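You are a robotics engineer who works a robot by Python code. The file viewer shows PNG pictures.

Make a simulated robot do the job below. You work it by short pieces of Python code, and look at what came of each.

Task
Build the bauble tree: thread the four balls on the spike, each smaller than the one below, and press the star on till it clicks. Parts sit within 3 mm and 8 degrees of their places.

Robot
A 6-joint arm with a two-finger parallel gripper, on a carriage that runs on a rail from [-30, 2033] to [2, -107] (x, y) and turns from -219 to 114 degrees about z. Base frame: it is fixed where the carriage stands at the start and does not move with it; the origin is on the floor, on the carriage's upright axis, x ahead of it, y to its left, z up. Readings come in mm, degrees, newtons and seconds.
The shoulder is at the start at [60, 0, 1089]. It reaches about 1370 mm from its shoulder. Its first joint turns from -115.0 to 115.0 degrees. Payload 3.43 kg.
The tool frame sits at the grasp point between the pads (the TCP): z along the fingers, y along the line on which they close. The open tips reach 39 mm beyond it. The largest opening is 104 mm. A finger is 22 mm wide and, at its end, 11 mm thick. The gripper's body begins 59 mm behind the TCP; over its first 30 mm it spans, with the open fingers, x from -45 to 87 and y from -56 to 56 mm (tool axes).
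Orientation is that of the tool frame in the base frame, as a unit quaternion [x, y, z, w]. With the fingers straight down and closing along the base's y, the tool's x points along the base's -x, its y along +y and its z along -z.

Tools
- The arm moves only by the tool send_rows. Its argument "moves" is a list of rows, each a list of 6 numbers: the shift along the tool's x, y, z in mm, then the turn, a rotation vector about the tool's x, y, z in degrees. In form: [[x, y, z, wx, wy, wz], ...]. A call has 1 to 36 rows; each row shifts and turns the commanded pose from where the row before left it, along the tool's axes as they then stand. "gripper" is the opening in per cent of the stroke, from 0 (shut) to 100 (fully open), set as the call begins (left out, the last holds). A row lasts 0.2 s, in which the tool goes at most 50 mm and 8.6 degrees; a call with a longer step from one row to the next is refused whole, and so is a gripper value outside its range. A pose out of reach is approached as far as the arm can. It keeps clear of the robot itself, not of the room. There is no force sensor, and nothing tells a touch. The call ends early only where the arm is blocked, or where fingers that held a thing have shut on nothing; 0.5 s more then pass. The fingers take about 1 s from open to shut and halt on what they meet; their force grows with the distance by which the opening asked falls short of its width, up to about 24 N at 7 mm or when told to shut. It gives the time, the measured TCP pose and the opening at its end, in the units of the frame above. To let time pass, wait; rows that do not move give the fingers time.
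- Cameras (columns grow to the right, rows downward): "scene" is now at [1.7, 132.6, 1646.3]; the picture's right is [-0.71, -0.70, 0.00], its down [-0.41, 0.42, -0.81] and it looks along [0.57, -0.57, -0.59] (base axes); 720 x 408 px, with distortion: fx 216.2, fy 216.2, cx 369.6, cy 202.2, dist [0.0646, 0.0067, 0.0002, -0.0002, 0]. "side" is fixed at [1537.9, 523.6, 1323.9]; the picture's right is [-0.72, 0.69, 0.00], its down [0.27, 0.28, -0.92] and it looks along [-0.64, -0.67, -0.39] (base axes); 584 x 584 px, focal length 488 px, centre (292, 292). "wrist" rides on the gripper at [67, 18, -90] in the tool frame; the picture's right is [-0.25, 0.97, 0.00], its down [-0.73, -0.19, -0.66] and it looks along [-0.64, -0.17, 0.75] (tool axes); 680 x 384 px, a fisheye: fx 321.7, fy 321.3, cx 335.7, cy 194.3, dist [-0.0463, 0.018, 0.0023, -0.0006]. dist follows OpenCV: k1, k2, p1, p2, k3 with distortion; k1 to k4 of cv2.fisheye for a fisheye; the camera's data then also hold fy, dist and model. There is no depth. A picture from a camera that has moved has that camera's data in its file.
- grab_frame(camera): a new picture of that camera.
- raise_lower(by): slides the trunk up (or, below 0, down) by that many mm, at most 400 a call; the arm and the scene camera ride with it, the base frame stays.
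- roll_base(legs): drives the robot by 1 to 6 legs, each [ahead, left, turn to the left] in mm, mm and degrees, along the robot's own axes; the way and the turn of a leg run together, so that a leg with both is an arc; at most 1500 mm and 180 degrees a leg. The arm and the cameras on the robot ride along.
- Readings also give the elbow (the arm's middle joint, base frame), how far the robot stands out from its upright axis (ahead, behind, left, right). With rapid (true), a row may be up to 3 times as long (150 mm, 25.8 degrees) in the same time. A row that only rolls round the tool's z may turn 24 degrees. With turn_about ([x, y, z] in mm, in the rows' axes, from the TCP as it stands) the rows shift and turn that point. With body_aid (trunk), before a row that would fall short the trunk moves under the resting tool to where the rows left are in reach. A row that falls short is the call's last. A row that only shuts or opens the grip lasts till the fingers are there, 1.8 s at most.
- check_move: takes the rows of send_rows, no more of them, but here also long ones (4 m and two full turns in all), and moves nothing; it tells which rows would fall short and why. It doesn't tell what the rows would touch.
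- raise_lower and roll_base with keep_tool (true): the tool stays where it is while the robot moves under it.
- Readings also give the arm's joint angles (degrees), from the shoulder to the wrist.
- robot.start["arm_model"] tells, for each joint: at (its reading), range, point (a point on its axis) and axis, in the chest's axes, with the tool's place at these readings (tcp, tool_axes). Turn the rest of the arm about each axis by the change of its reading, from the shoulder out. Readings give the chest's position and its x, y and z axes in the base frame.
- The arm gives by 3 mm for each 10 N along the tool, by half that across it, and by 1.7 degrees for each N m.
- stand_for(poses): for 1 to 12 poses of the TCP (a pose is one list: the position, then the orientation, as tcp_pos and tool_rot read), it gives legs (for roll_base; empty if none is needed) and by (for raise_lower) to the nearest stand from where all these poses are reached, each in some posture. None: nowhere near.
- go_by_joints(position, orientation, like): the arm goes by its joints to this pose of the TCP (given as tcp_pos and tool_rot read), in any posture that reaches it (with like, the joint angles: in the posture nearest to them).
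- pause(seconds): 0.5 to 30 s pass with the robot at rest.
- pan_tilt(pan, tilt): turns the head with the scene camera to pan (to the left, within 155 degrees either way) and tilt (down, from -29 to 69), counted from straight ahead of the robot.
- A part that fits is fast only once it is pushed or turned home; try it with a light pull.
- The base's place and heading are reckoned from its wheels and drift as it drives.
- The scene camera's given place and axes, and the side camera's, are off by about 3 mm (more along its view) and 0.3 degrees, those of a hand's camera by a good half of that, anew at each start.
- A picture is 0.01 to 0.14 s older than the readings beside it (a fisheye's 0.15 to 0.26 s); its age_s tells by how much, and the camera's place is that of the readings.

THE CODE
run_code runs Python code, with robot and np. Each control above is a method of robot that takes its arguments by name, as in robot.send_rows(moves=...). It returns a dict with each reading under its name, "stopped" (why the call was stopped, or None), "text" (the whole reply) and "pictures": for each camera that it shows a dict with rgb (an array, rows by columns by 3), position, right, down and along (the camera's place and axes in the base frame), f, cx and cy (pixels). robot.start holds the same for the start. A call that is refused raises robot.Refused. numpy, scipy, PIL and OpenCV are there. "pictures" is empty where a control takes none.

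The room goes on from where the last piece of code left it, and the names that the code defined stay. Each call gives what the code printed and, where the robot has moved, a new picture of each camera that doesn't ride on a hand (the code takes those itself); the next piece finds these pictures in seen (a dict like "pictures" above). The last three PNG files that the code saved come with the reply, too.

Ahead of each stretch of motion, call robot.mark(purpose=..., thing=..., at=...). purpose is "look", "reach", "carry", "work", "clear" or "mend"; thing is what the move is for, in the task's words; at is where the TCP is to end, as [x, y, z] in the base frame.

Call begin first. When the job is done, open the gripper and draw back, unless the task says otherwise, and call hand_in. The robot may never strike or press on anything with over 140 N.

Request:
begin()

```text
The code runs in /workdir/runs/start0.
clock: 0.0
tcp_pos: [741.3, 241.4, 1039.9]
tool_rot: [0.0, 1.0, 0.0, 0.0]
width: 104.1
joint angles: [-19.6, 35.8, 0.0, 112.3, 0.0, 31.8, 19.6]
elbow: [475.6, 146.2, 1621.5]
trunk travel left (down, up): [-704.0, 286.0]
robot x, y, heading: [-1.6, -0.0, 0.0]
stands out: [813.0, 308.0, 2265.0, 339.0]
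chest position: [0.3, 1.3, 1089.0]
chest axes: [[1.0, 0.0, 0.0], [0.0, 1.0, 0.0], [0.0, 0.0, 1.0]]
head pan, tilt: [-45.2, 36.0]
at 0 s; pictures: scene, side
```

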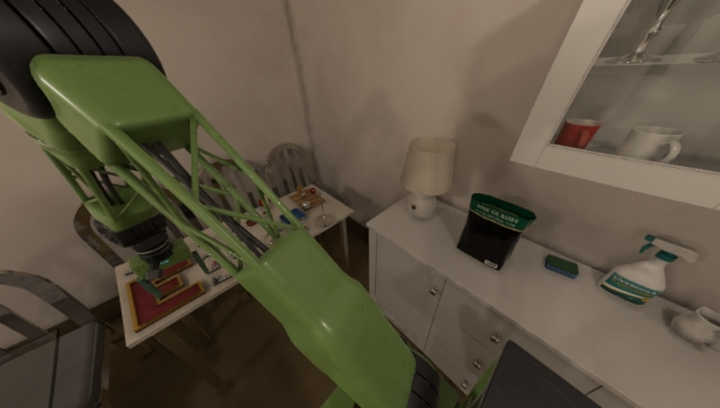

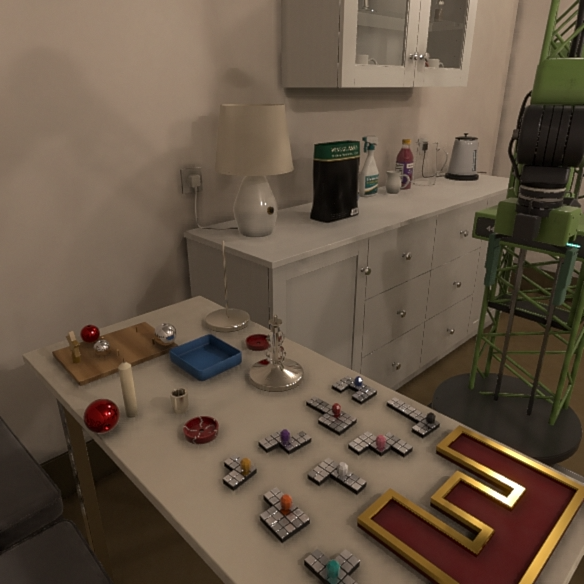

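```python
import cv2
from PIL import Image
print({k:v for k,v in robot.start.items() if k not in('pictures','text')})
P=robot.start['pictures']
for k,p in P.items(): print(k,{a:b for a,b in p.items() if a!='rgb'})
def crop(p,box,s,name):
    im=Image.fromarray(p['rgb'] if isinstance(p,dict) else p).crop(box)
    im=im.resize((int(im.width*s),int(im.height*s)),Image.BICUBIC); im.save(name)
crop(P['side'],(20,220,340,470),4,'a.png')
crop(P['scene'],(240,150,380,260),8,'b.png')
w=robot.grab_frame(camera='wrist')
print(w['text'])
Image.fromarray(w['pictures']['wrist']['rgb']).save('c.png')
```

```text
{'stopped': None, 'clock': 0.0, 'tcp_pos': [741.3, 241.4, 1039.9], 'tool_rot': [0.0, 1.0, 0.0, 0.0], 'width': 104.1, 'joint angles': [-19.6, 35.8, 0.0, 112.3, 0.0, 31.8, 19.6], 'elbow': [475.6, 146.2, 1621.5], 'trunk travel left (down, up)': [-704.0, 286.0], 'robot x, y, heading': [-1.6, -0.0, 0.0], 'stands out': [813.0, 308.0, 2265.0, 339.0], 'chest position': [0.3, 1.3, 1089.0], 'chest axes': [[1.0, 0.0, 0.0], [0.0, 1.0, 0.0], [0.0, 0.0, 1.0]], 'head pan, tilt': [-45.2, 36.0], 'arm_model': {'at': [-19.6, 35.83, 0.0, 112.32, 0.03, 31.84, 19.56], 'range': [[-112.0, 112.0], [-18.0, 155.0], [0.0, 0.0], [2.0, 147.0], [-164.0, 164.0], [-115.0, 115.0], [-172.0, 172.0]], 'point': [[60.0, 0.0, -100.0], [60.0, 0.0, 0.0], [174.2, 40.6, 167.8], [476.0, 148.1, 532.2], [586.3, 187.4, 431.7], [741.8, 242.7, 166.0], [741.8, 242.8, 96.0]], 'axis': [[0.0, 0.0, -1.0], [-0.3354, 0.9421, 0.0], [0.0, 0.0, 0.0], [-0.3354, 0.9421, 0.0], [0.4971, 0.177, -0.8495], [-0.335, 0.9422, 0.0003], [0.0, 0.0003, -1.0]], 'slides': [False, False, False, False, False, False, False], 'tcp': [741.8, 242.8, -48.5], 'tool_axes': [[-1.0, -0.0001, 0.0], [-0.0001, 1.0, 0.0003], [0.0, 0.0003, -1.0]]}}
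scene {'position': array([   1.7,  132.6, 1646.3]), 'right': array([-0.7093, -0.7049,  0.    ]), 'down': array([-0.4148,  0.4174, -0.8085]), 'along': array([ 0.5699, -0.5735, -0.5885]), 'f': 216.2, 'cx': 369.6, 'cy': 202.2, 'fy': 216.2, 'dist': array([ 0.0646,  0.0067,  0.0002, -0.0002,  0.    ]), 'model': 'radial', 'age_s': 0.032}
wrist {'position': array([ 674.3,  259.7, 1130.6]), 'right': array([2.535e-01, 9.673e-01, 8.000e-04]), 'down': array([ 0.729 , -0.1916,  0.6571]), 'along': array([ 0.6359, -0.166 , -0.7537]), 'f': 321.7, 'cx': 335.7, 'cy': 194.3, 'fy': 321.3, 'dist': array([-0.0463,  0.018 ,  0.0023, -0.0006]), 'model': 'fisheye', 'age_s': 0.207}
side {'position': array([1537.9,  523.6, 1323.9]), 'right': array([-0.7242,  0.6896,  0.    ]), 'down': array([ 0.268 ,  0.2815, -0.9214]), 'along': array([-0.6353, -0.6673, -0.3887]), 'f': 487.6, 'cx': 292.0, 'cy': 292.0, 'age_s': 0.052}
taken
at 0 s; pictures: a.png, b.png, c.png
```

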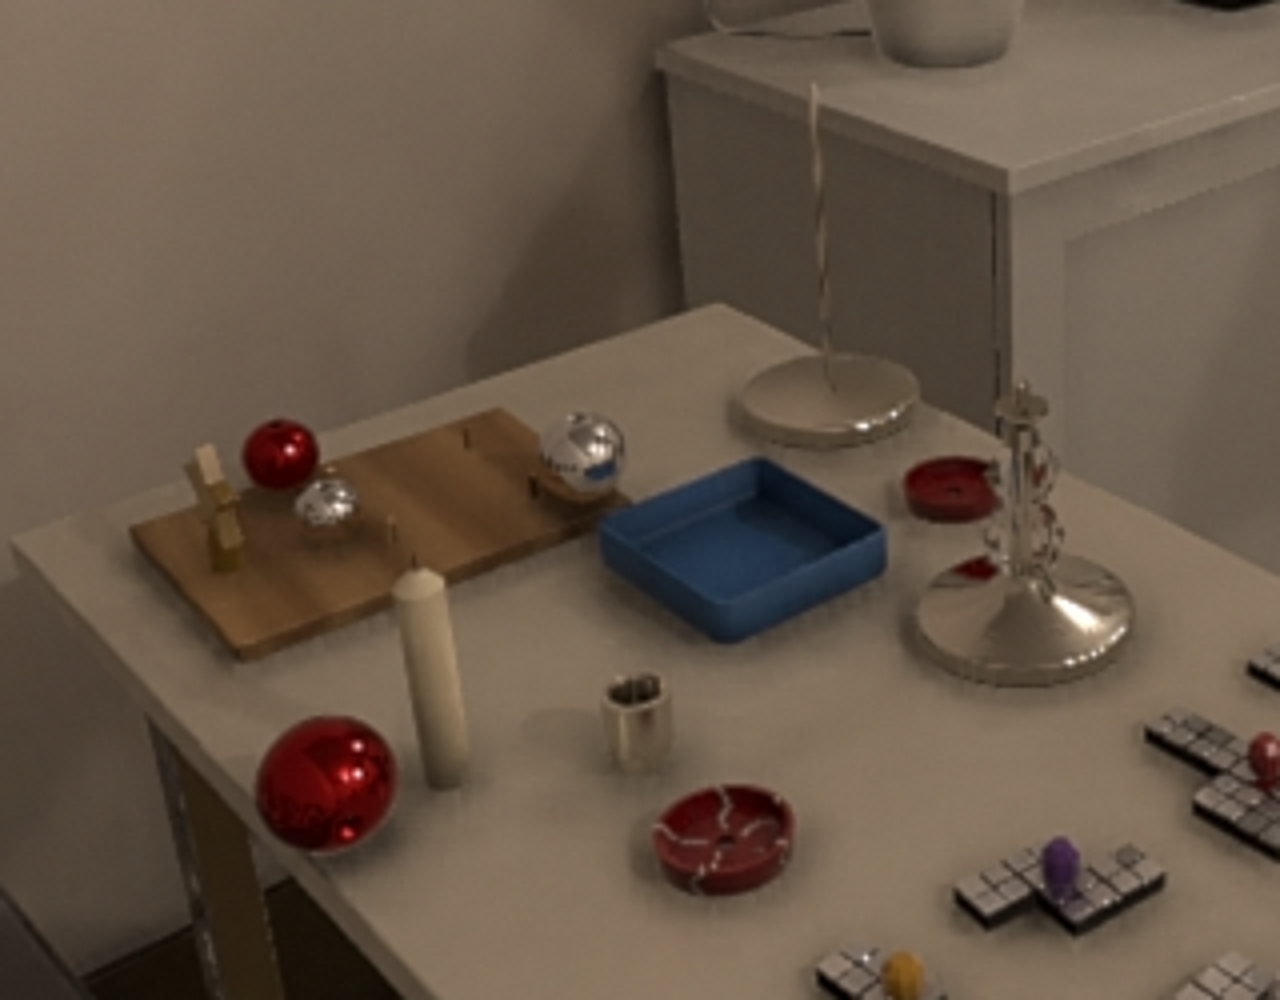

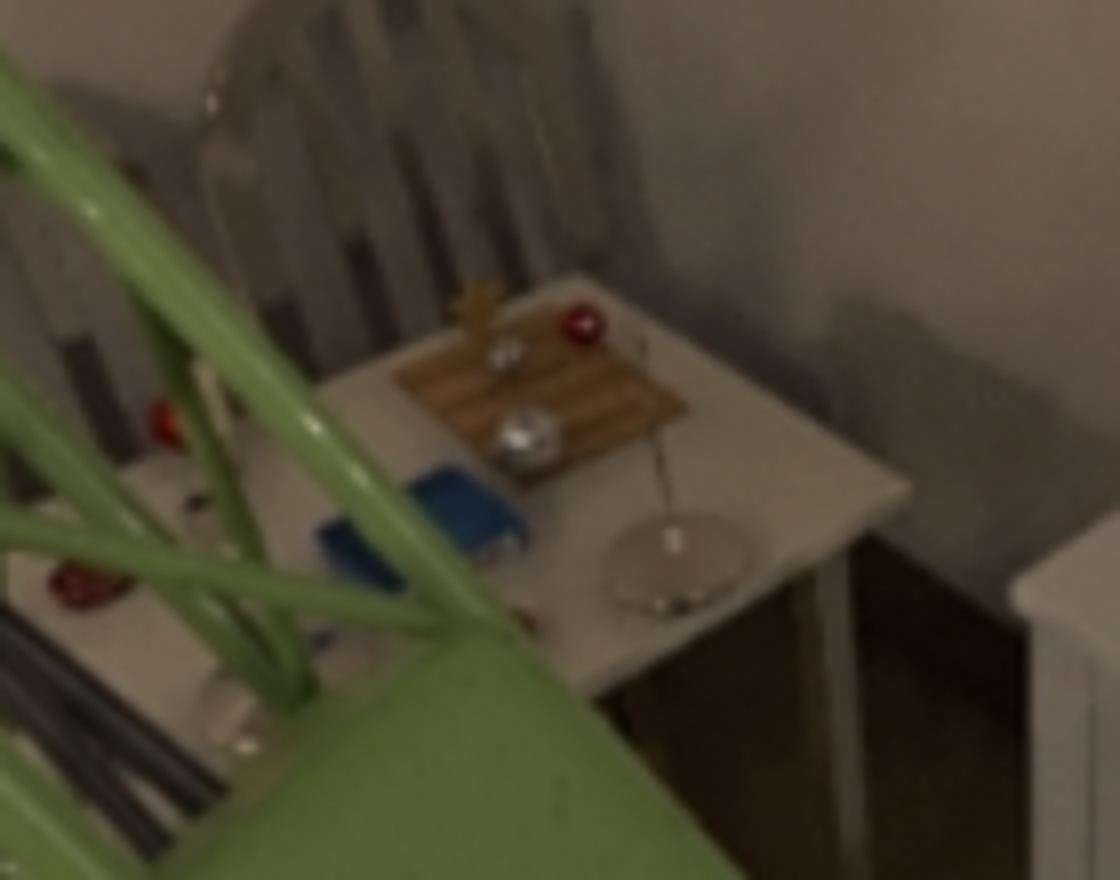

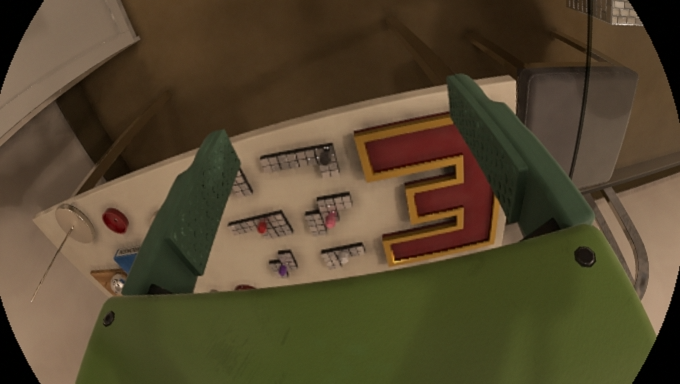

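```python
from scipy.spatial.transform import Rotation as R
from scipy.optimize import least_squares
def Rc(p):
    M=np.array([p['right'],p['down'],p['along']]).T
    u,s,vt=np.linalg.svd(M); return u@vt
def K(p): return np.array([[p['f'],0,p['cx']],[0,p.get('fy',p['f']),p['cy']],[0,0,1.]])
def ray(p,u,v):
    pt=np.array([[[u,v]]],float)
    m=p.get('model')
    if m=='fisheye': q=cv2.fisheye.undistortPoints(pt,K(p),np.array(p['dist']))[0,0]
    elif m=='radial': q=cv2.undistortPointsIter(pt,K(p),np.array(p['dist']),None,None,(3,100,1e-9))[0,0]
    else: q=np.array([(u-p['cx'])/p['f'],(v-p['cy'])/p['f']])
    d=Rc(p)@np.array([q[0],q[1],1]); return np.array(p['position'],float),d/np.linalg.norm(d)
def proj(p,X):
    X=np.atleast_2d(np.array(X,float)); c=(X-p['position'])@Rc(p)
    m=p.get('model')
    if m=='fisheye':
        r=np.hypot(c[:,0],c[:,1]); th=np.arctan2(r,c[:,2]); k=p['dist']
        td=th*(1+k[0]*th**2+k[1]*th**4+k[2]*th**6+k[3]*th**8)
        o=np.stack([p['f']*td*c[:,0]/r+p['cx'],p['fy']*td*c[:,1]/r+p['cy']],1)
    elif m=='radial': o=cv2.projectPoints(c.reshape(-1,1,3),np.zeros(3),np.zeros(3),K(p),np.array(p['dist']))[0][:,0]
    else: o=c[:,:2]/c[:,2:]*p['f']+[p['cx'],p['cy']]
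    return o if len(o)>1 else o[0]
def tri(*rs):
    A=np.zeros((3,3));b=np.zeros(3)
    for o,d in rs:
        M=np.eye(3)-np.outer(d,d);A+=M;b+=M@o
    X=np.linalg.solve(A,b)
    return X,[round(float(np.linalg.norm(np.cross(X-o,d))),1) for o,d in rs]
def onz(p,u,v,z):
    o,d=ray(p,u,v); return o+d*(z-o[2])/d[2]
np.set_printoptions(precision=1,suppress=True)
S=lambda x,y:(20+x/4-.5,220+y/4-.5)
C=lambda x,y:(240+x/8-.5,150+y/8-.5)
for n,a,b in [('red small',(281,454),(583,324)),('silver small',(327,503),(505,354)),('silver big',(584,453),(526,438)),('spike base',(832,388),(675,545)),('tip',(814,84),(641,337)),('corner1',(720,304),(908,485)),('corner2',(12,541),(578,272)),('star',(215,500),(480,312)),('bigred',(326,783),(178,424)),('board1',(498,408),(688,405)),('board2',(240,650),(395,375))]:
    print(n,*tri(ray(P['side'],*S(*a)),ray(P['scene'],*C(*b))))
crop(P['side'],(50,310,190,445),8,'a.png')
crop(P['side'],(190,230,300,360),8,'b.png')
crop(P['wrist'],(10,180,170,320),7,'c.png')
```

```text
red small [1195.7 -496.5  813.7] [1.3, 1.3]
silver small [1201.4 -422.9  814.2] [1.2, 1.2]
silver big [1077.5 -367.8  819.6] [0.2, 0.2]
spike base [ 901.6 -381.1  799.7] [4.1, 4.1]
tip [ 899.  -381.2  992.3] [0.2, 0.2]
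corner1 [ 854.9 -573.3  779.9] [0.6, 0.6]
corner2 [1322.8 -567.8  780.2] [3.1, 3.1]
star [1253.1 -433.4  830.4] [0.1, 0.1]
bigred [1303.5 -189.9  810.7] [1.0, 1.0]
board1 [1059.3 -506.7  791.2] [0.0, 0.0]
board2 [1278.4 -357.2  787.4] [0.8, 0.8]
at 0 s; pictures: a.png, b.png, c.png
```

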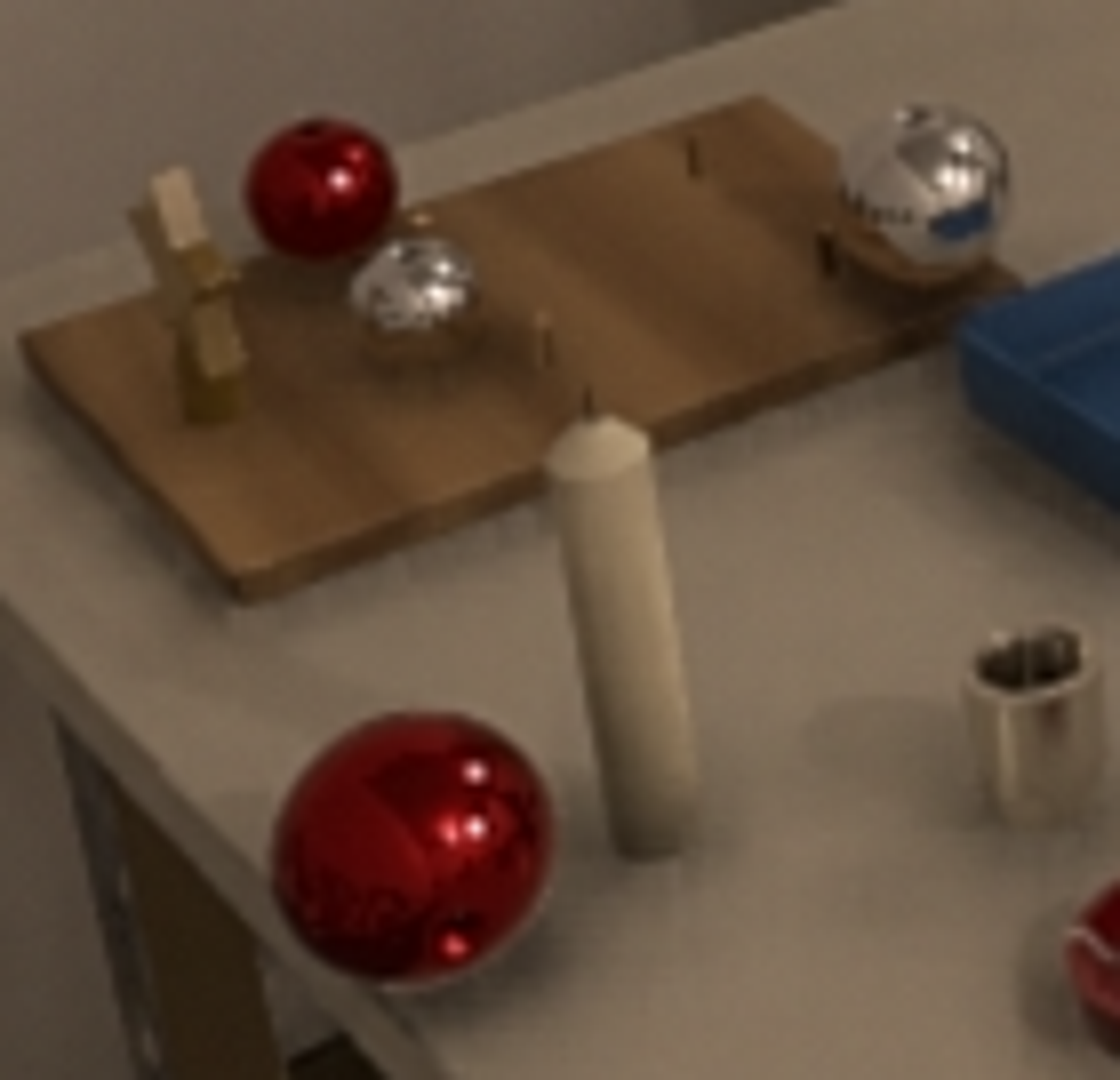

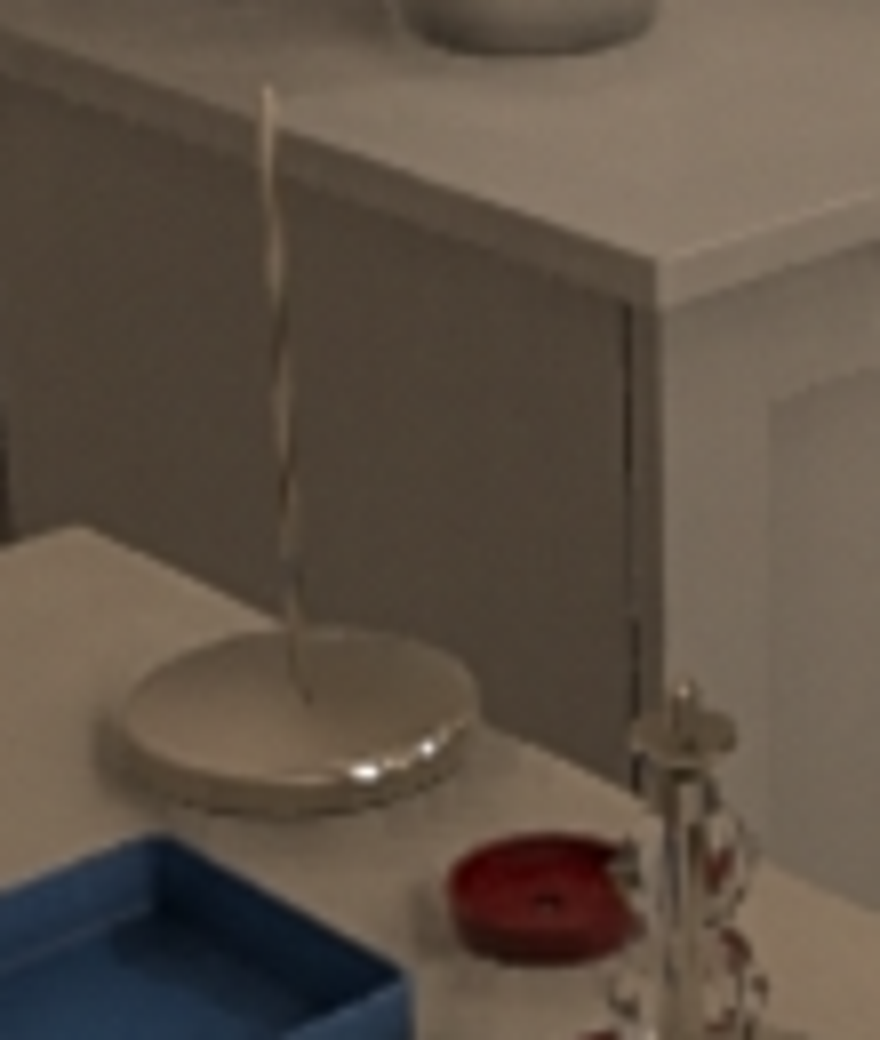

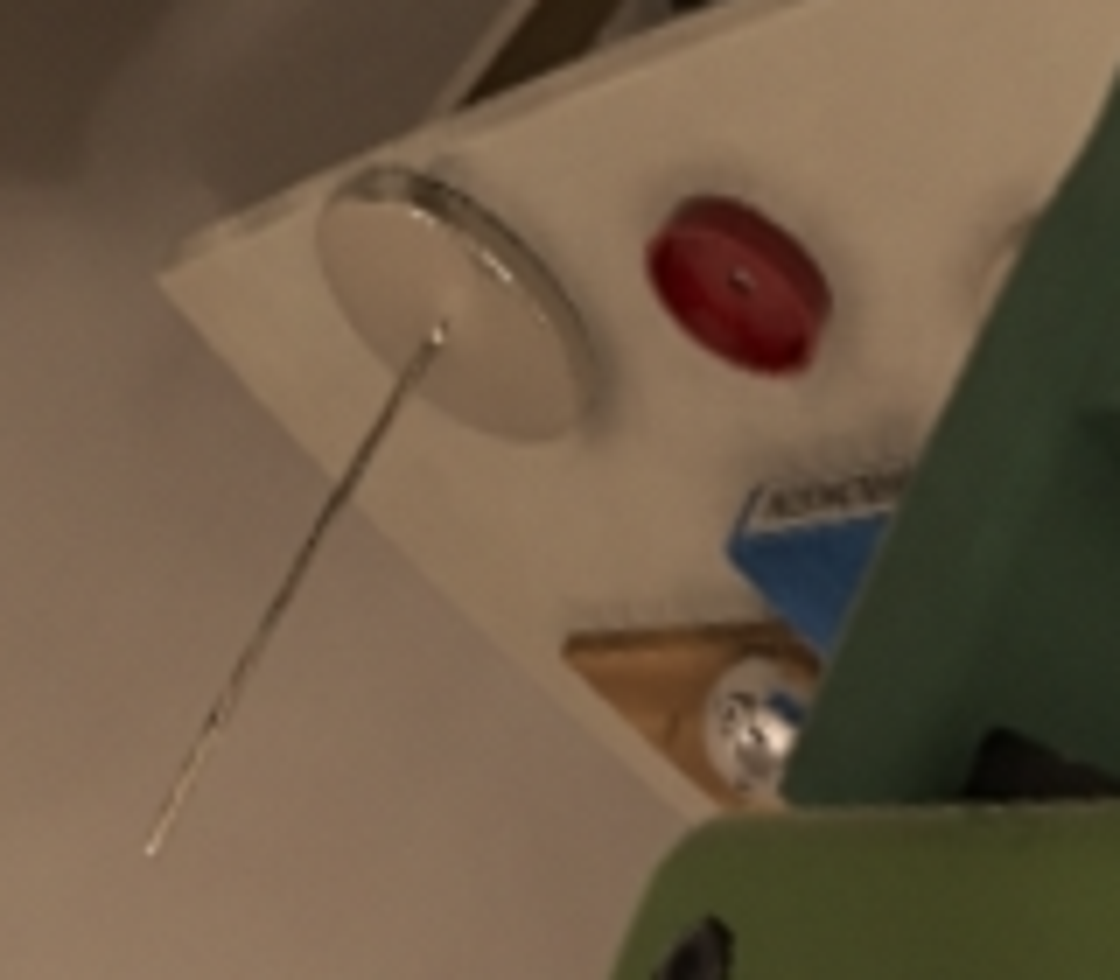

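```python
def avg(cam,n=8):
    ps=[robot.grab_frame(camera=cam)['pictures'][cam] for _ in range(n)]
    p=dict(ps[-1]); p['f32']=np.mean([q['rgb'].astype(np.float32) for q in ps],0); p['rgb']=np.clip(p['f32']+.5,0,255).astype(np.uint8); return p
def crop(p,box,s,name,g=1.0,gain=1.0):
    a=p.get('f32',p['rgb']).astype(np.float32)[box[1]:box[3],box[0]:box[2]]
    a=cv2.resize(a,None,fx=s,fy=s,interpolation=cv2.INTER_LANCZOS4)
    a=255*np.clip(a*gain/255,0,1)**g
    a=a.astype(np.uint8)
    if name: Image.fromarray(a).save(name)
    return a
s0=avg('side',16); c0=avg('scene',12); w0=avg('wrist',8)
crop(s0,(76,390,128,442),18,'a.png',0.6)
crop(s0,(55,312,190,388),10,'b.png',0.75)
crop(s0,(0,200,584,584),2.4,'c.png',0.75)
```

```text
at 0 s; pictures: a.png, b.png, c.png
```

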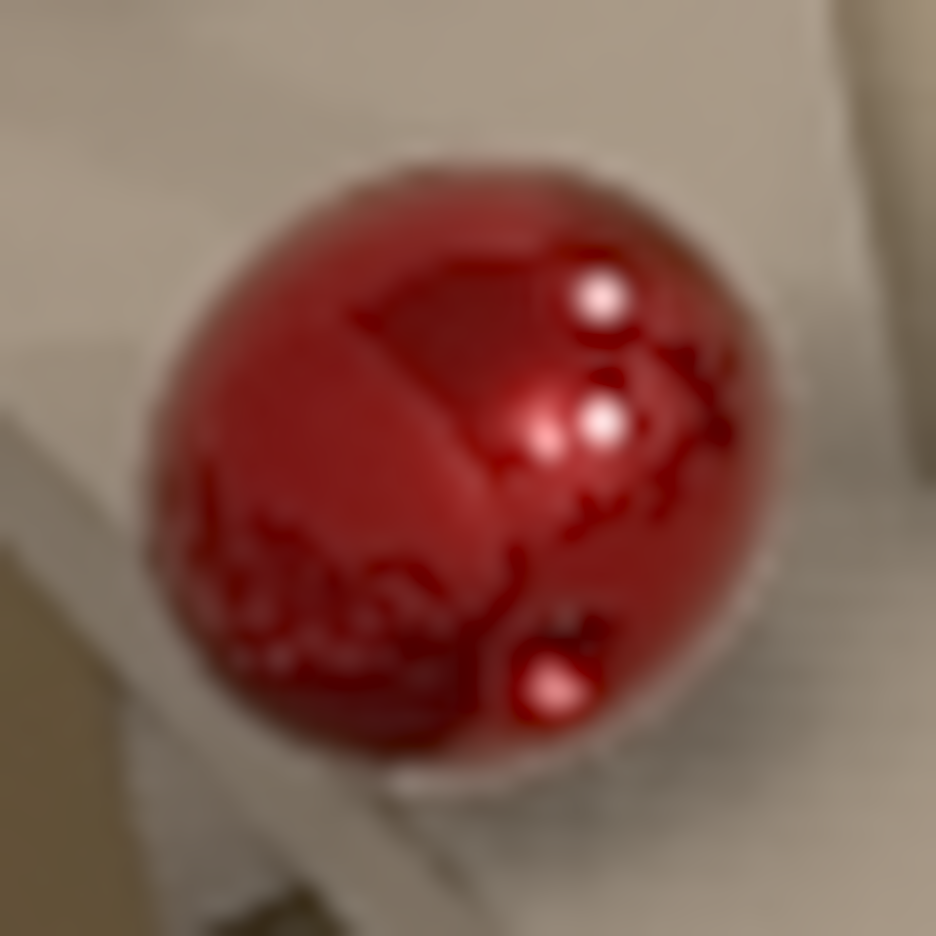

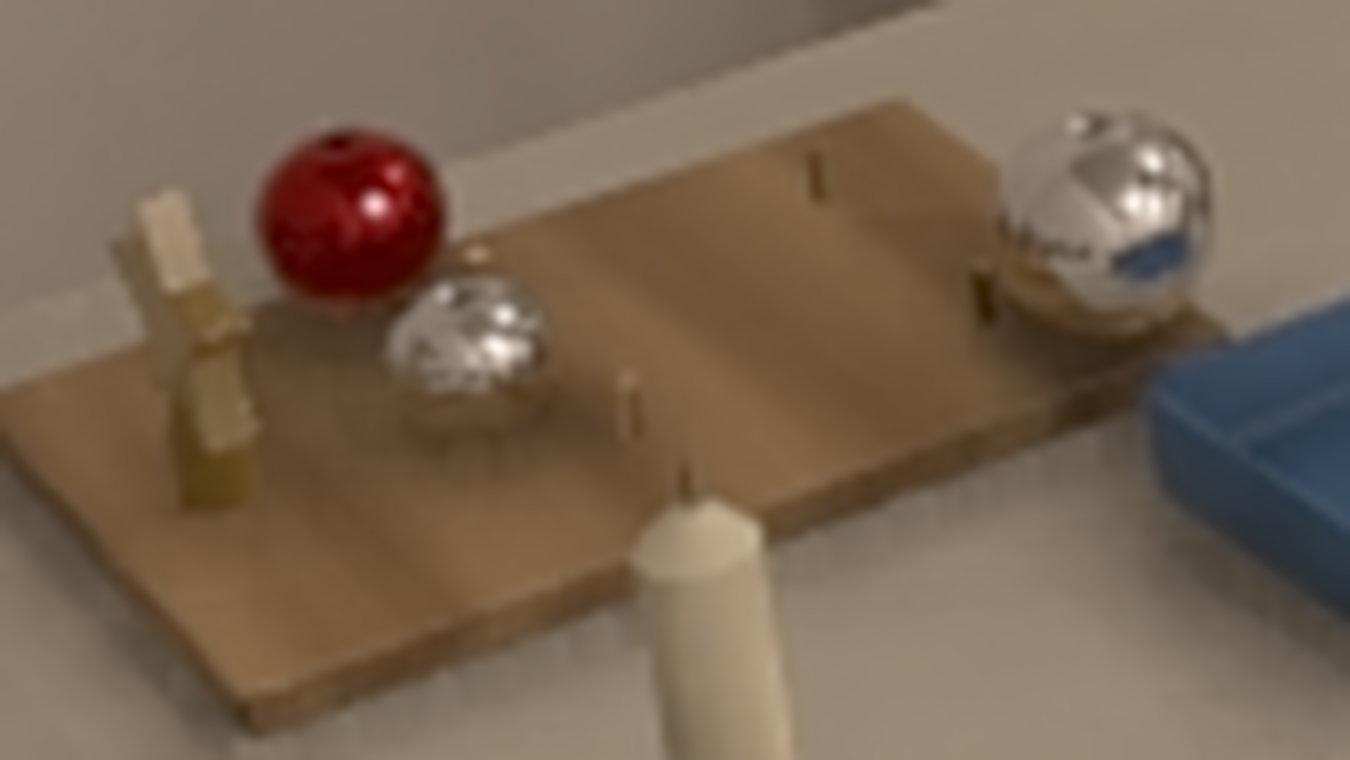

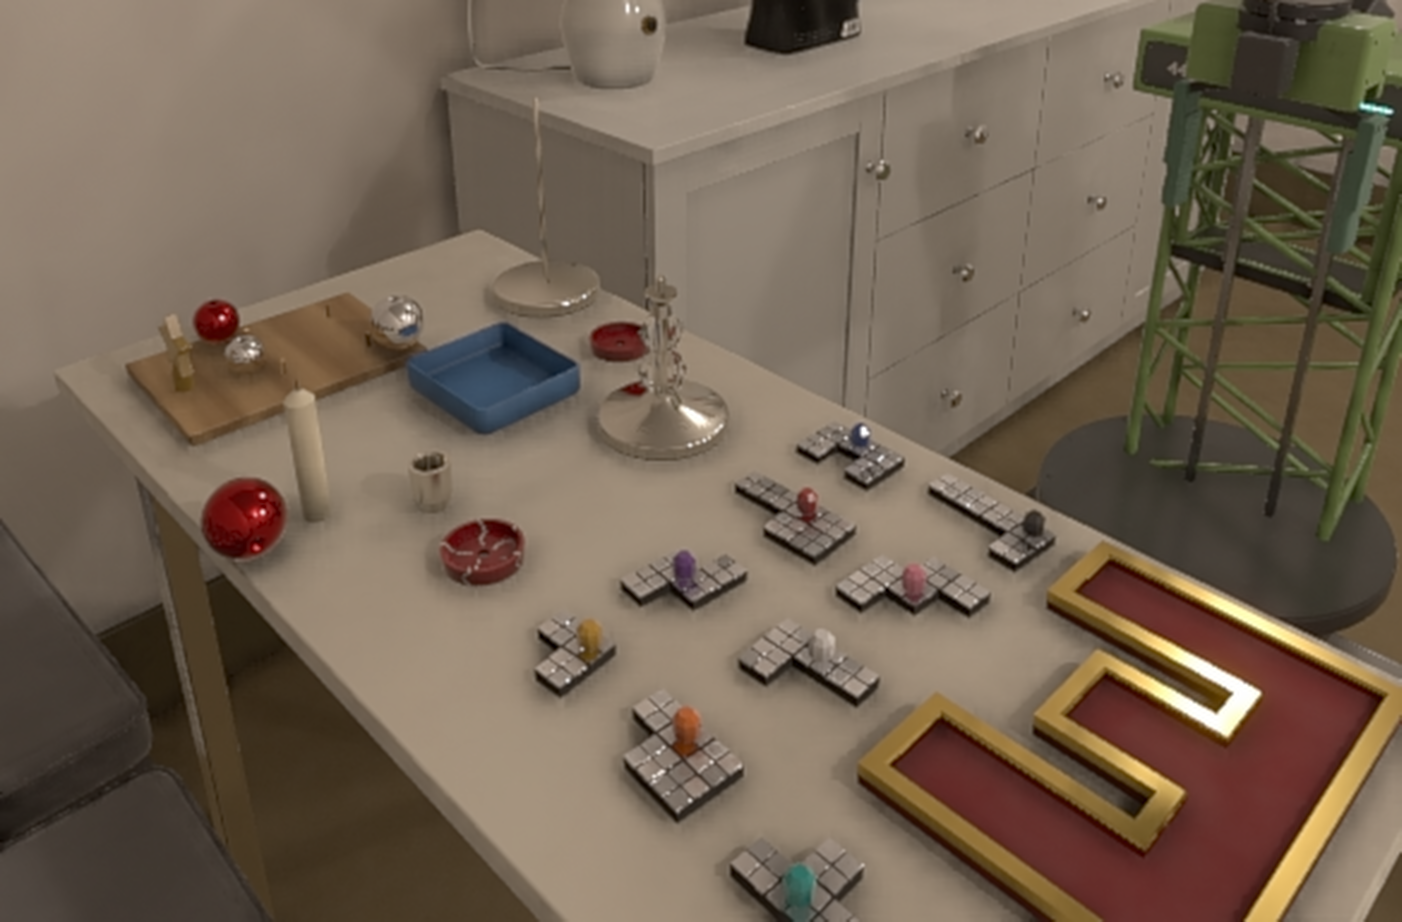

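```python
def uncrop(box,s): return lambda x,y:(box[0]+(x+.5)/s-.5,box[1]+(y+.5)/s-.5)
def cone(p,pts):
    D=np.array([ray(p,*q)[1] for q in pts]); n=np.linalg.lstsq(D,np.ones(len(D)),rcond=None)[0]
    a=n/np.linalg.norm(n); ang=np.arccos(D@a); return a,ang.mean(),ang.std()
def hit(o,d,c,r):
    b=d@(c-o); disc=b*b-((c-o)@(c-o)-r*r); return o+d*(b-np.sqrt(max(disc,0)))
U=uncrop((76,390),18)
a,ang,sd=cone(s0,[U(*q) for q in [(480,162),(620,190),(740,290),(783,420),(760,570),(660,705),(540,768),(420,775),(290,735),(190,645),(143,510),(175,370),(260,255),(370,183)]])
o=s0['position']
t=(o[2]-780)/(np.sin(ang)-a[2]); cB=o+a*t; rB=t*np.sin(ang); print('bigred',cB,rB,sd*t)
for q in [(555,670),(560,655),(550,690)]:
    h=hit(*ray(s0,*U(*q)),cB,rB)-cB; print(h, np.degrees(np.arctan2(h[1],h[0])),np.degrees(np.arcsin(h[2]/rB)))
U=uncrop((55,312),10)
for n,pts in [('red small',[(350,127),(420,157),(447,215),(420,280),(350,312),(285,288),(256,222),(282,157)]),('silver big',[(1105,108),(1180,140),(1213,210),(1190,290),(1110,338),(1030,310),(997,235),(1025,150)]),('silver small',[(470,274),(530,300),(549,350),(530,410),(470,437),(405,410),(387,355),(415,297)])]:
    a,ang,sd=cone(s0,[U(*q) for q in pts]); t=(o[2]-790)/(np.sin(ang)-a[2]); print(n,o+a*t,t*np.sin(ang),sd*t)
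for n,q in [('pin',(818,200)),('pin',(988,322)),('pin',(632,437)),('star',(215,495)),('b',(898,98)),('b',(250,705)),('b',(1230,335))]: print(n,onz(s0,*U(*q),790))
U=uncrop((0,200),2.4)
for n,q,z in [('candle',(316,513),780),('cup',(432,500),780),('cracked',(483,560),780),('stick',(663,425),780),('dish',(620,346),780),('tray',(485,432),780),('edge',(555,905),780),('edge',(300,625),780),('edge',(130,450),780),('edge',(57,373),780),('stand',(546,286),794)]: print(n,onz(s0,*U(*q),z))
def height(p,uv,xy):
    o,d=ray(p,*uv); t=((np.array(xy)-o[:2])@d[:2])/(d[:2]@d[:2]); return o+d*t
print('candle top',height(s0,U(299,397),onz(s0,*U(316,513),780)[:2]),height(s0,U(297,378),onz(s0,*U(316,513),780)[:2]))
print('stick top',height(s0,U(661,275),onz(s0,*U(663,425),780)[:2]))
crop(s0,(440,60,584,320),4,'a.png',0.7)
crop(c0,(70,160,230,330),6,'b.png',0.7)
crop(w0,(0,0,680,384),2,'c.png',0.7)
```

```text
bigred [1301.8 -193.6  808.2] 28.177935553145865 0.28145802255911617
[ 4.9 27.3 -5.2] 79.90160275999537 -10.586688389171721
[ 4.3 27.6 -3.6] 81.16505484750833 -7.3113934895033585
[ 5.4 26.6 -7.5] 78.53280387148162 -15.494562326394645
red small [1194.8 -498.5  810.2] 20.24906798774828 0.37141504371289935
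silver big [1076.4 -372.3  814.4] 24.415107241553745 0.8210050857195865
silver small [1200.1 -425.6  806.9] 16.896389115700636 0.4474414178432787
pin [1097.3 -472.5  790. ]
pin [1097.8 -391.1  790. ]
pin [1178.9 -397.9  790. ]
star [1253.4 -435.7  790. ]
b [1057.2 -509.2  790. ]
b [1279.7 -351.3  790. ]
b [1061.6 -348.4  790. ]
candle [1247.6 -201.7  780. ]
cup [1175.8 -155.5  780. ]
cracked [1187.1  -69.6  780. ]
stick [ 978.1 -111.6  780. ]
dish [ 916.1 -242.3  780. ]
tray [1093.4 -206.5  780. ]
edge [1310.1  177.8  780. ]
edge [1311.2  -97.6  780. ]
edge [1318.5 -384.3  780. ]
edge [1321.8 -558.5  780. ]
stand [ 905.7 -372.8  794. ]
candle top [1246.9 -201.4  880.9] [1246.3 -201.2  896.5]
stick top [ 978.  -111.4  920.6]
at 0 s; pictures: a.png, b.png, c.png
```

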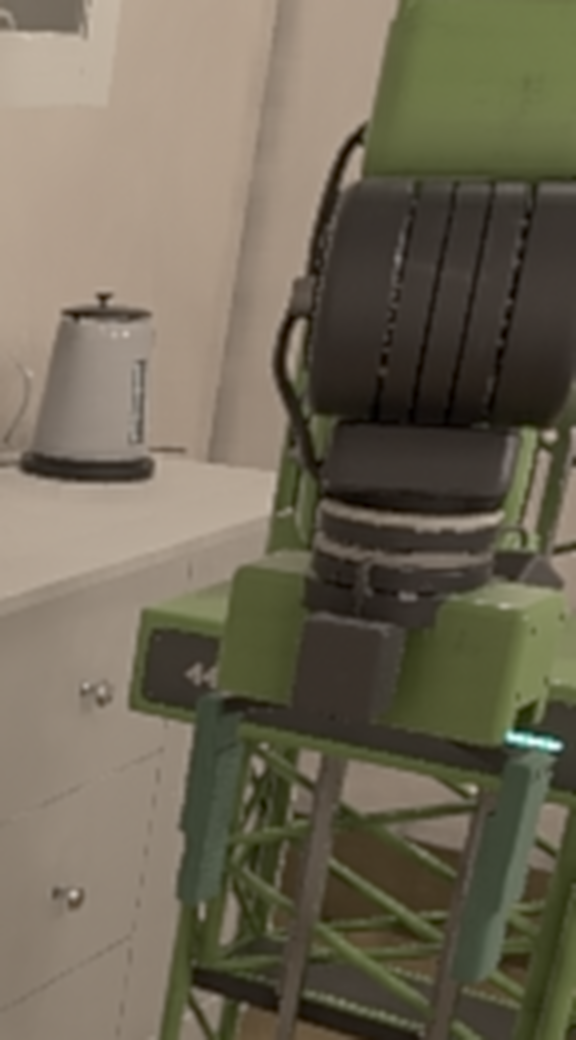

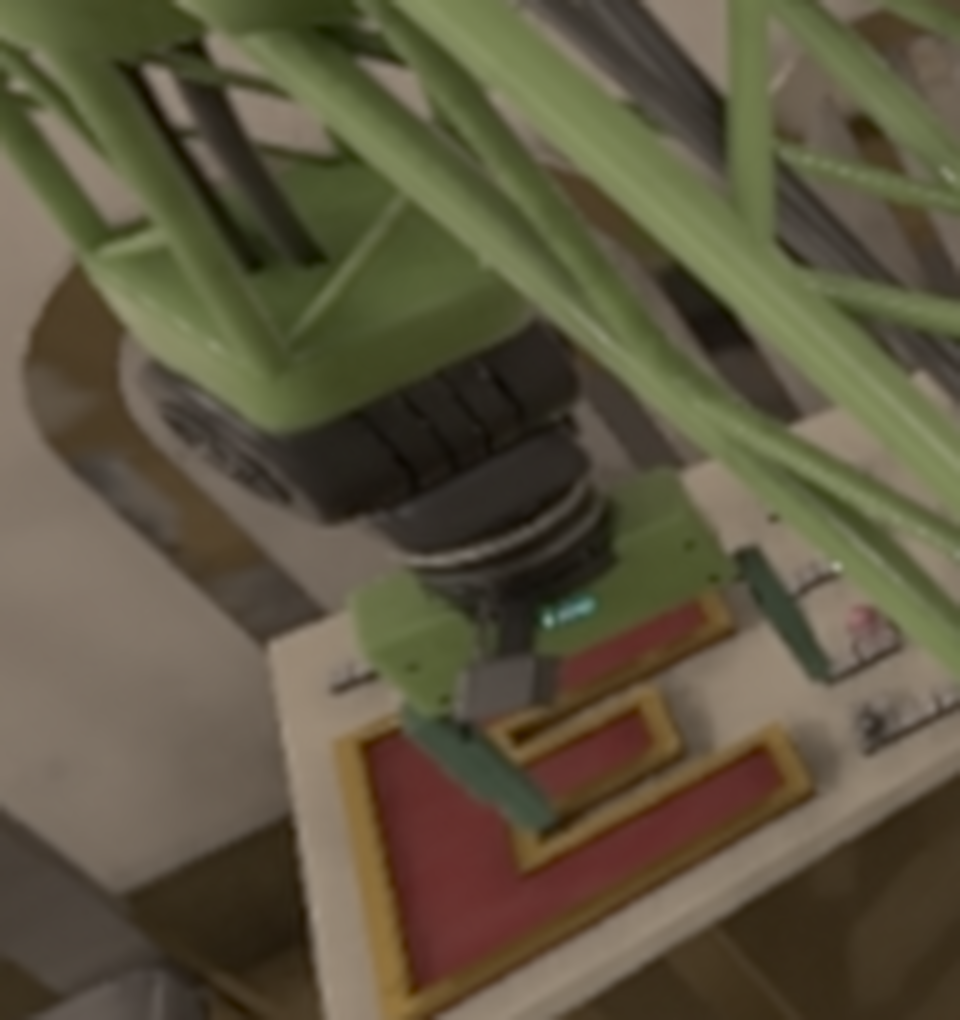

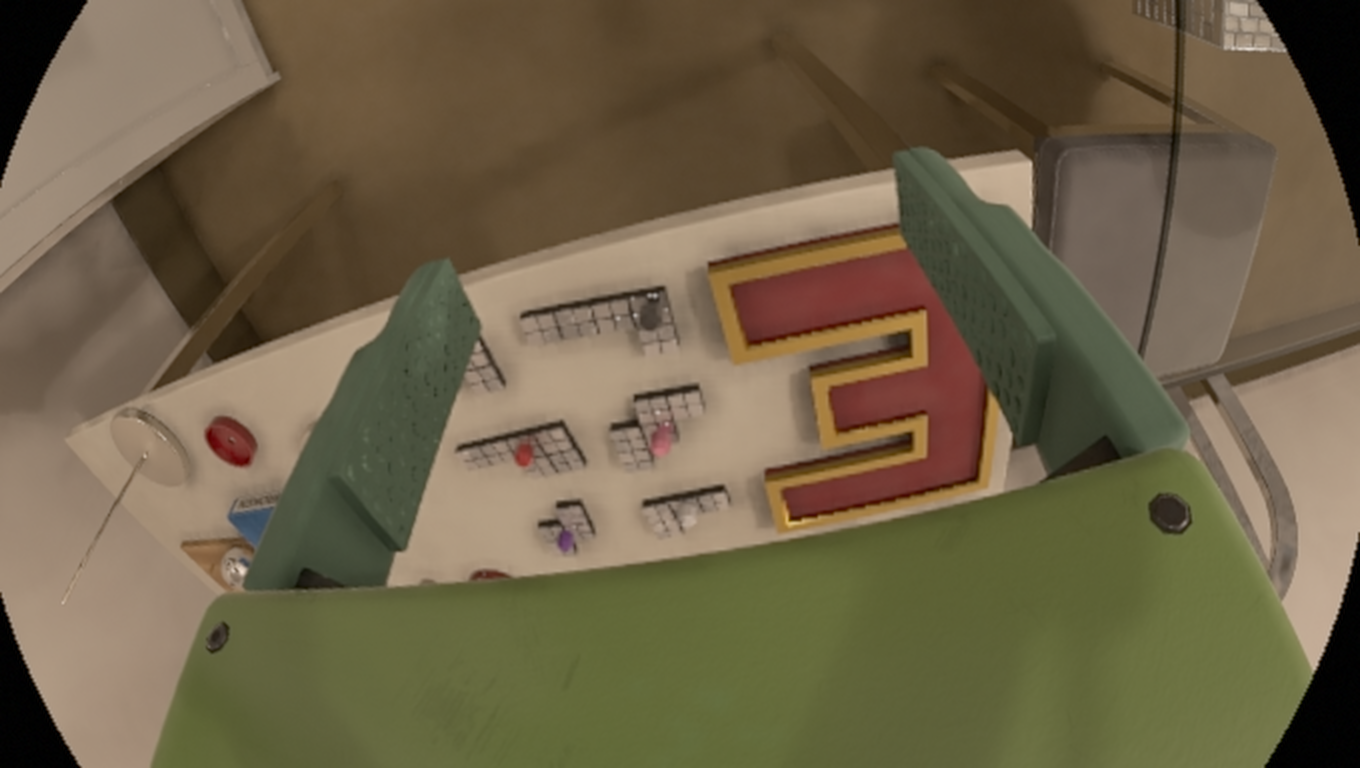

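```python
st=robot.start
Rt=R.from_quat(st['tool_rot']).as_matrix(); pt=np.array(st['tcp_pos'])
U=uncrop((0,0),2)
def toolray(p,uv,pt,Rt):
    o,d=ray(p,*uv); return Rt.T@(o-pt),Rt.T@d
print(toolray(w0,(335.7,194.3),pt,Rt))
for q,y in [((897,152),52),((1040,343),52),((1015,445),52),((900,235),52),((447,260),-52),((478,325),-52),((405,548),-52),((343,475),-52)]:
    o,d=toolray(w0,U(*q),pt,Rt); print(q,o+d*(y-o[1])/d[1])
for q in [(897,152),(930,150),(975,200),(1008,208),(1187,430),(1055,338),(1120,455),(447,260),(420,266),(360,350),(245,585),(330,478),(285,587)]:
    o,d=toolray(w0,U(*q),pt,Rt); print('x=11',q,o+d*(11-o[0])/d[0])
for q in [(225,593),(700,558),(1180,450),(150,767),(1311,680)]:
    o,d=toolray(w0,U(*q),pt,Rt); print('z=-59',q,o+d*(-59-o[2])/d[2], 'x=20',o+d*(20-o[0])/d[0])
U=uncrop((440,60),4)
for q in [(180,895),(212,900),(455,975),(485,980),(200,695),(240,705),(505,755),(550,760),(235,570),(220,695),(505,740),(520,620),(560,600),(312,560),(500,570),(310,370),(325,180),(570,190),(560,420),(278,380)]:
    o,d=toolray(s0,U(*q),pt,Rt); print('side',q,o+d*(0-o[0])/d[0],o+d*(-25-o[0])/d[0])
am=st['arm_model']; idx=[0,1,3,4,5,6]
AT=np.array(am['at'])[idx]; RG=np.array(am['range'])[idx]; PTS=np.array(am['point'])[idx]; AX=np.array(am['axis'])[idx]; AX/=np.linalg.norm(AX,axis=1)[:,None]
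def fk(q,chest=np.array([0.3,1.3,1089.]),full=False):
    Rm=np.eye(3);t=np.zeros(3);out=[]
    for i in range(6):
        out.append(Rm@PTS[i]+t+chest)
        r=R.from_rotvec(AX[i]*np.radians(q[i]-AT[i])).as_matrix()
        t=t+Rm@(PTS[i]-r@PTS[i]);Rm=Rm@r
    p=Rm@np.array(am['tcp'])+t+chest; M=Rm@np.array(am['tool_axes']).T
    return (p,M,out) if full else (p,M)
print(fk([0,0,0,0,0,0],np.zeros(3),True))
for e in [2,6,10,15,20]: print(e,np.linalg.norm(fk([0,90,e,0,0,0],np.zeros(3),True)[2][4]-[60,0,0]))
```

```text
(array([ 67. ,  18.3, -90.7]), array([-0.6, -0.2,  0.8]))
(897, 152) [16.1 52.  28.8]
(1040, 343) [ 15.4  52.  -34.6]
(1015, 445) [ -6.1  52.  -32.2]
(900, 235) [-5.7 52.  32.6]
(447, 260) [ 11.2 -52.   38.9]
(478, 325) [ -8.2 -52.   37.9]
(405, 548) [ -9.6 -52.  -29.3]
(343, 475) [ 10.7 -52.  -29.1]
x=11 (897, 152) [11.  55.4 40.8]
x=11 (930, 150) [11.  62.9 39.2]
x=11 (975, 200) [11.  62.4 12.5]
x=11 (1008, 208) [11.  67.2  7.6]
x=11 (1187, 430) [ 11.   67.6 -50.5]
x=11 (1055, 338) [ 11.   57.5 -29.4]
x=11 (1120, 455) [ 11.   56.4 -51.1]
x=11 (447, 260) [ 11.  -52.3  39.4]
x=11 (420, 266) [ 11.  -60.9  41.1]
x=11 (360, 350) [ 11.  -64.7   8.3]
x=11 (245, 585) [ 11.  -65.2 -50.8]
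x=11 (330, 478) [ 11.  -54.6 -29.7]
x=11 (285, 587) [ 11.  -54.9 -51.4]
z=-59 (225, 593) [ 20.7 -54.7 -59. ] x=20 [ 20.  -55.8 -58.5]
z=-59 (700, 558) [ 20.6   8.7 -59. ] x=20 [ 20.    8.6 -58.6]
z=-59 (1180, 450) [ 20.   57.4 -59. ] x=20 [ 20.   57.3 -59. ]
z=-59 (150, 767) [-215.  -445.8  -59. ] x=20 [ 20.  -59.  -85.4]
z=-59 (1311, 680) [-228.2  271.8  -59. ] x=20 [ 20.   58.6 -85.7]
side (180, 895) [  0.  -61.7  36.3] [-25.  -50.9  26.2]
side (212, 900) [  0.  -47.4  34.5] [-25.  -37.   24.5]
side (455, 975) [-0.  54.3 37.2] [-25.   61.4  27.1]
side (485, 980) [ 0.  65.4 35.8] [-25.   72.2  25.7]
side (200, 695) [  0.  -67.3 -53.7] [-25.  -56.3 -60.9]
side (240, 705) [ -0.  -49.7 -53. ] [-25.  -39.3 -60.2]
side (505, 755) [  0.   54.2 -55.2] [-25.   61.3 -62.4]
side (550, 760) [  0.   69.8 -56.8] [-25.   76.5 -63.9]
side (235, 570) [   0.   -61.2 -108.1] [ -25.   -50.4 -113.6]
side (220, 695) [  0.  -58.8 -55.4] [-25.  -48.1 -62.6]
side (505, 740) [  0.   53.  -60.9] [-25.   60.2 -67.9]
side (520, 620) [   0.    48.9 -106.8] [ -25.    56.2 -112.4]
side (560, 600) [   0.    60.7 -116.4] [ -25.    67.6 -121.7]
side (312, 560) [   0.  -31. -117.] [ -25.   -21.2 -122.2]
side (500, 570) [   0.    38.3 -124. ] [ -25.   46. -129.]
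side (310, 370) [   0.   -44.8 -189.3] [ -25.   -34.6 -192.3]
side (325, 180) [   0.   -51.6 -258.4] [ -25.   -41.1 -259.2]
side (570, 190) [   0.    34.1 -257.2] [ -25.    41.9 -258. ]
side (560, 420) [   0.    47.2 -179.9] [ -25.    54.6 -183.2]
side (278, 380) [   0.   -56.6 -184.5] [ -25.   -46.  -187.6]
(array([  60.1,    0. , 1364.4]), array([[ 1., -0.,  0.],
       [ 0.,  1.,  0.],
       [-0., -0.,  1.]]), [array([  60.,    0., -100.]), array([60.,  0.,  0.]), array([106.5,  -0. , 690. ]), array([ 60. ,   0. , 837.1]), array([  60.1,   -0. , 1149.9]), array([  60. ,    0. , 1219.9])])
2 1151.3714505302105
6 1153.2660911337039
10 1153.8112506826112
15 1152.5940356654462
20 1149.269822833564
at 0 s; pictures: none, as the robot has not moved
```

```python
def boxes(w,cons=False):
    h=w/2;B=[]
    for s in(1,-1):
        for z0,z1,t in[(10,39,11),(-59,10,15)]:
            B.append(((-11,min(s*h,s*(h+t)),z0),(11,max(s*h,s*(h+t)),z1)))
    if cons: B+=[((-45,-60,-118),(87,60,-59))]
    else: B+=[((-25,-60,-118),(25,60,-59)),((-45,-25,-110),(-20,25,-59)),((25,-10,-130),(90,45,-72))]
    B+=[((-40,-40,-180),(40,40,-115)),((-58,-58,-270),(58,58,-170))]
    return np.array(B,float)
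def sdf(Pts,B):
    c=(B[:,0]+B[:,1])/2;e=(B[:,1]-B[:,0])/2
    q=np.abs(Pts[:,None]-c)-e
    return (np.linalg.norm(np.maximum(q,0),axis=2)+np.minimum(q.max(2),0)).min(1)
def corners(B): return np.array([[b[i,0],b[j,1],b[k,2]] for b in B for i in(0,1) for j in (0,1) for k in (0,1)])
def ori(az,th,roll=0):
    # az: heading of the fingers; th: degrees below level; roll 0 = camera underneath, 180 = camera on top
    return (R.from_euler('z',az,degrees=True)*R.from_euler('y',90+th,degrees=True)*R.from_euler('z',roll,degrees=True)).as_matrix()
def dirv(az,el): az,el=np.radians([az,el]); return np.array([np.cos(az)*np.cos(el),np.sin(az)*np.cos(el),np.sin(el)])
cand=np.array([1247.6,-201.7]); hB=dirv(80,-10); cB=np.array([1302,-193,808.2])
CP=np.array([[*cand,z] for z in np.arange(780,889,4.)])
def ev(az,th,roll,d=24,w=68,sh=np.array([60,1.3])):
    M=ori(az,th,roll);p=cB-M[:,2]*d;B=boxes(w)
    wr=p-M[:,2]*214.5; reach=np.linalg.norm(wr[:2]-sh)
    cl=sdf((CP-p)@M,B).min()-11
    tab=((corners(B)@M.T+p)[:,2]).min()-780
    u=M.T@hB
    if u[2]>0:u=-u
    B2=boxes(56); c=np.array([0,0,d])
    sp=sdf(c+np.arange(-170,171,5.)[:,None]*u,B2).min()-2
    low=((corners(B2)-c)@u).min()+28
    return reach,cl,tab,sp,low,u
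res=[]
for az in range(-80,81,5):
  for th in range(20,71,5):
    for roll in range(-180,180,5):
        M=ori(az,th,roll); 
        if np.linalg.norm((cB-M[:,2]*238.5)[:2]-[60,1.3])>1150: break
        r=ev(az,th,roll)
        if r[2]>3 and r[3]>6 and r[4]>-12: res.append((r[1],az,th,roll,r))
res.sort(key=lambda x:-x[0])
for lowmin in(-12,-6,0,4):
  print('low>',lowmin)
  for x in [x for x in res if x[4][4]>lowmin][:12]: print(x[1:4],np.array(x[4][:5]),np.round(x[4][5],2).tolist())
```

```text
low> -12
(-65, 20, -180) [1147.3   -7.    12.7    6.5   -9.3] [-0.44, -0.56, -0.7]
(40, 40, 170) [1145.3   -7.6    4.3    7.1   -9.3] [-0.46, 0.56, -0.69]
(-65, 20, -175) [1147.3   -7.7    9.1    9.    -8.3] [-0.49, -0.52, -0.7]
(-65, 20, -170) [1147.3   -8.2    5.5   11.5   -7. ] [-0.53, -0.48, -0.7]
(-60, 25, -180) [1133.9   -8.5   11.9    6.1  -11.1] [-0.48, -0.63, -0.61]
(-60, 30, -180) [1138.8   -8.5   11.2    7.5  -11. ] [-0.53, -0.63, -0.57]
(-60, 35, -180) [1144.6   -8.5   10.6    8.8  -10.8] [-0.57, -0.63, -0.52]
(-60, 35, 0) [1144.6   -8.5    9.5    8.8  -10.8] [0.57, 0.63, -0.52]
(-60, 20, -175) [1129.9   -9.1    9.1    7.   -10.1] [-0.47, -0.59, -0.65]
(-60, 35, -175) [1144.6   -9.2    7.4   11.2   -9.3] [-0.63, -0.58, -0.52]
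(-60, 35, 5) [1144.6   -9.2    7.4   11.2   -9.3] [0.63, 0.58, -0.52]
(-60, 30, -175) [1138.8   -9.2    7.8   10.    -9.7] [-0.58, -0.58, -0.57]
low> -6
low> 0
low> 4
at 0 s; pictures: none, as the robot has not moved
```

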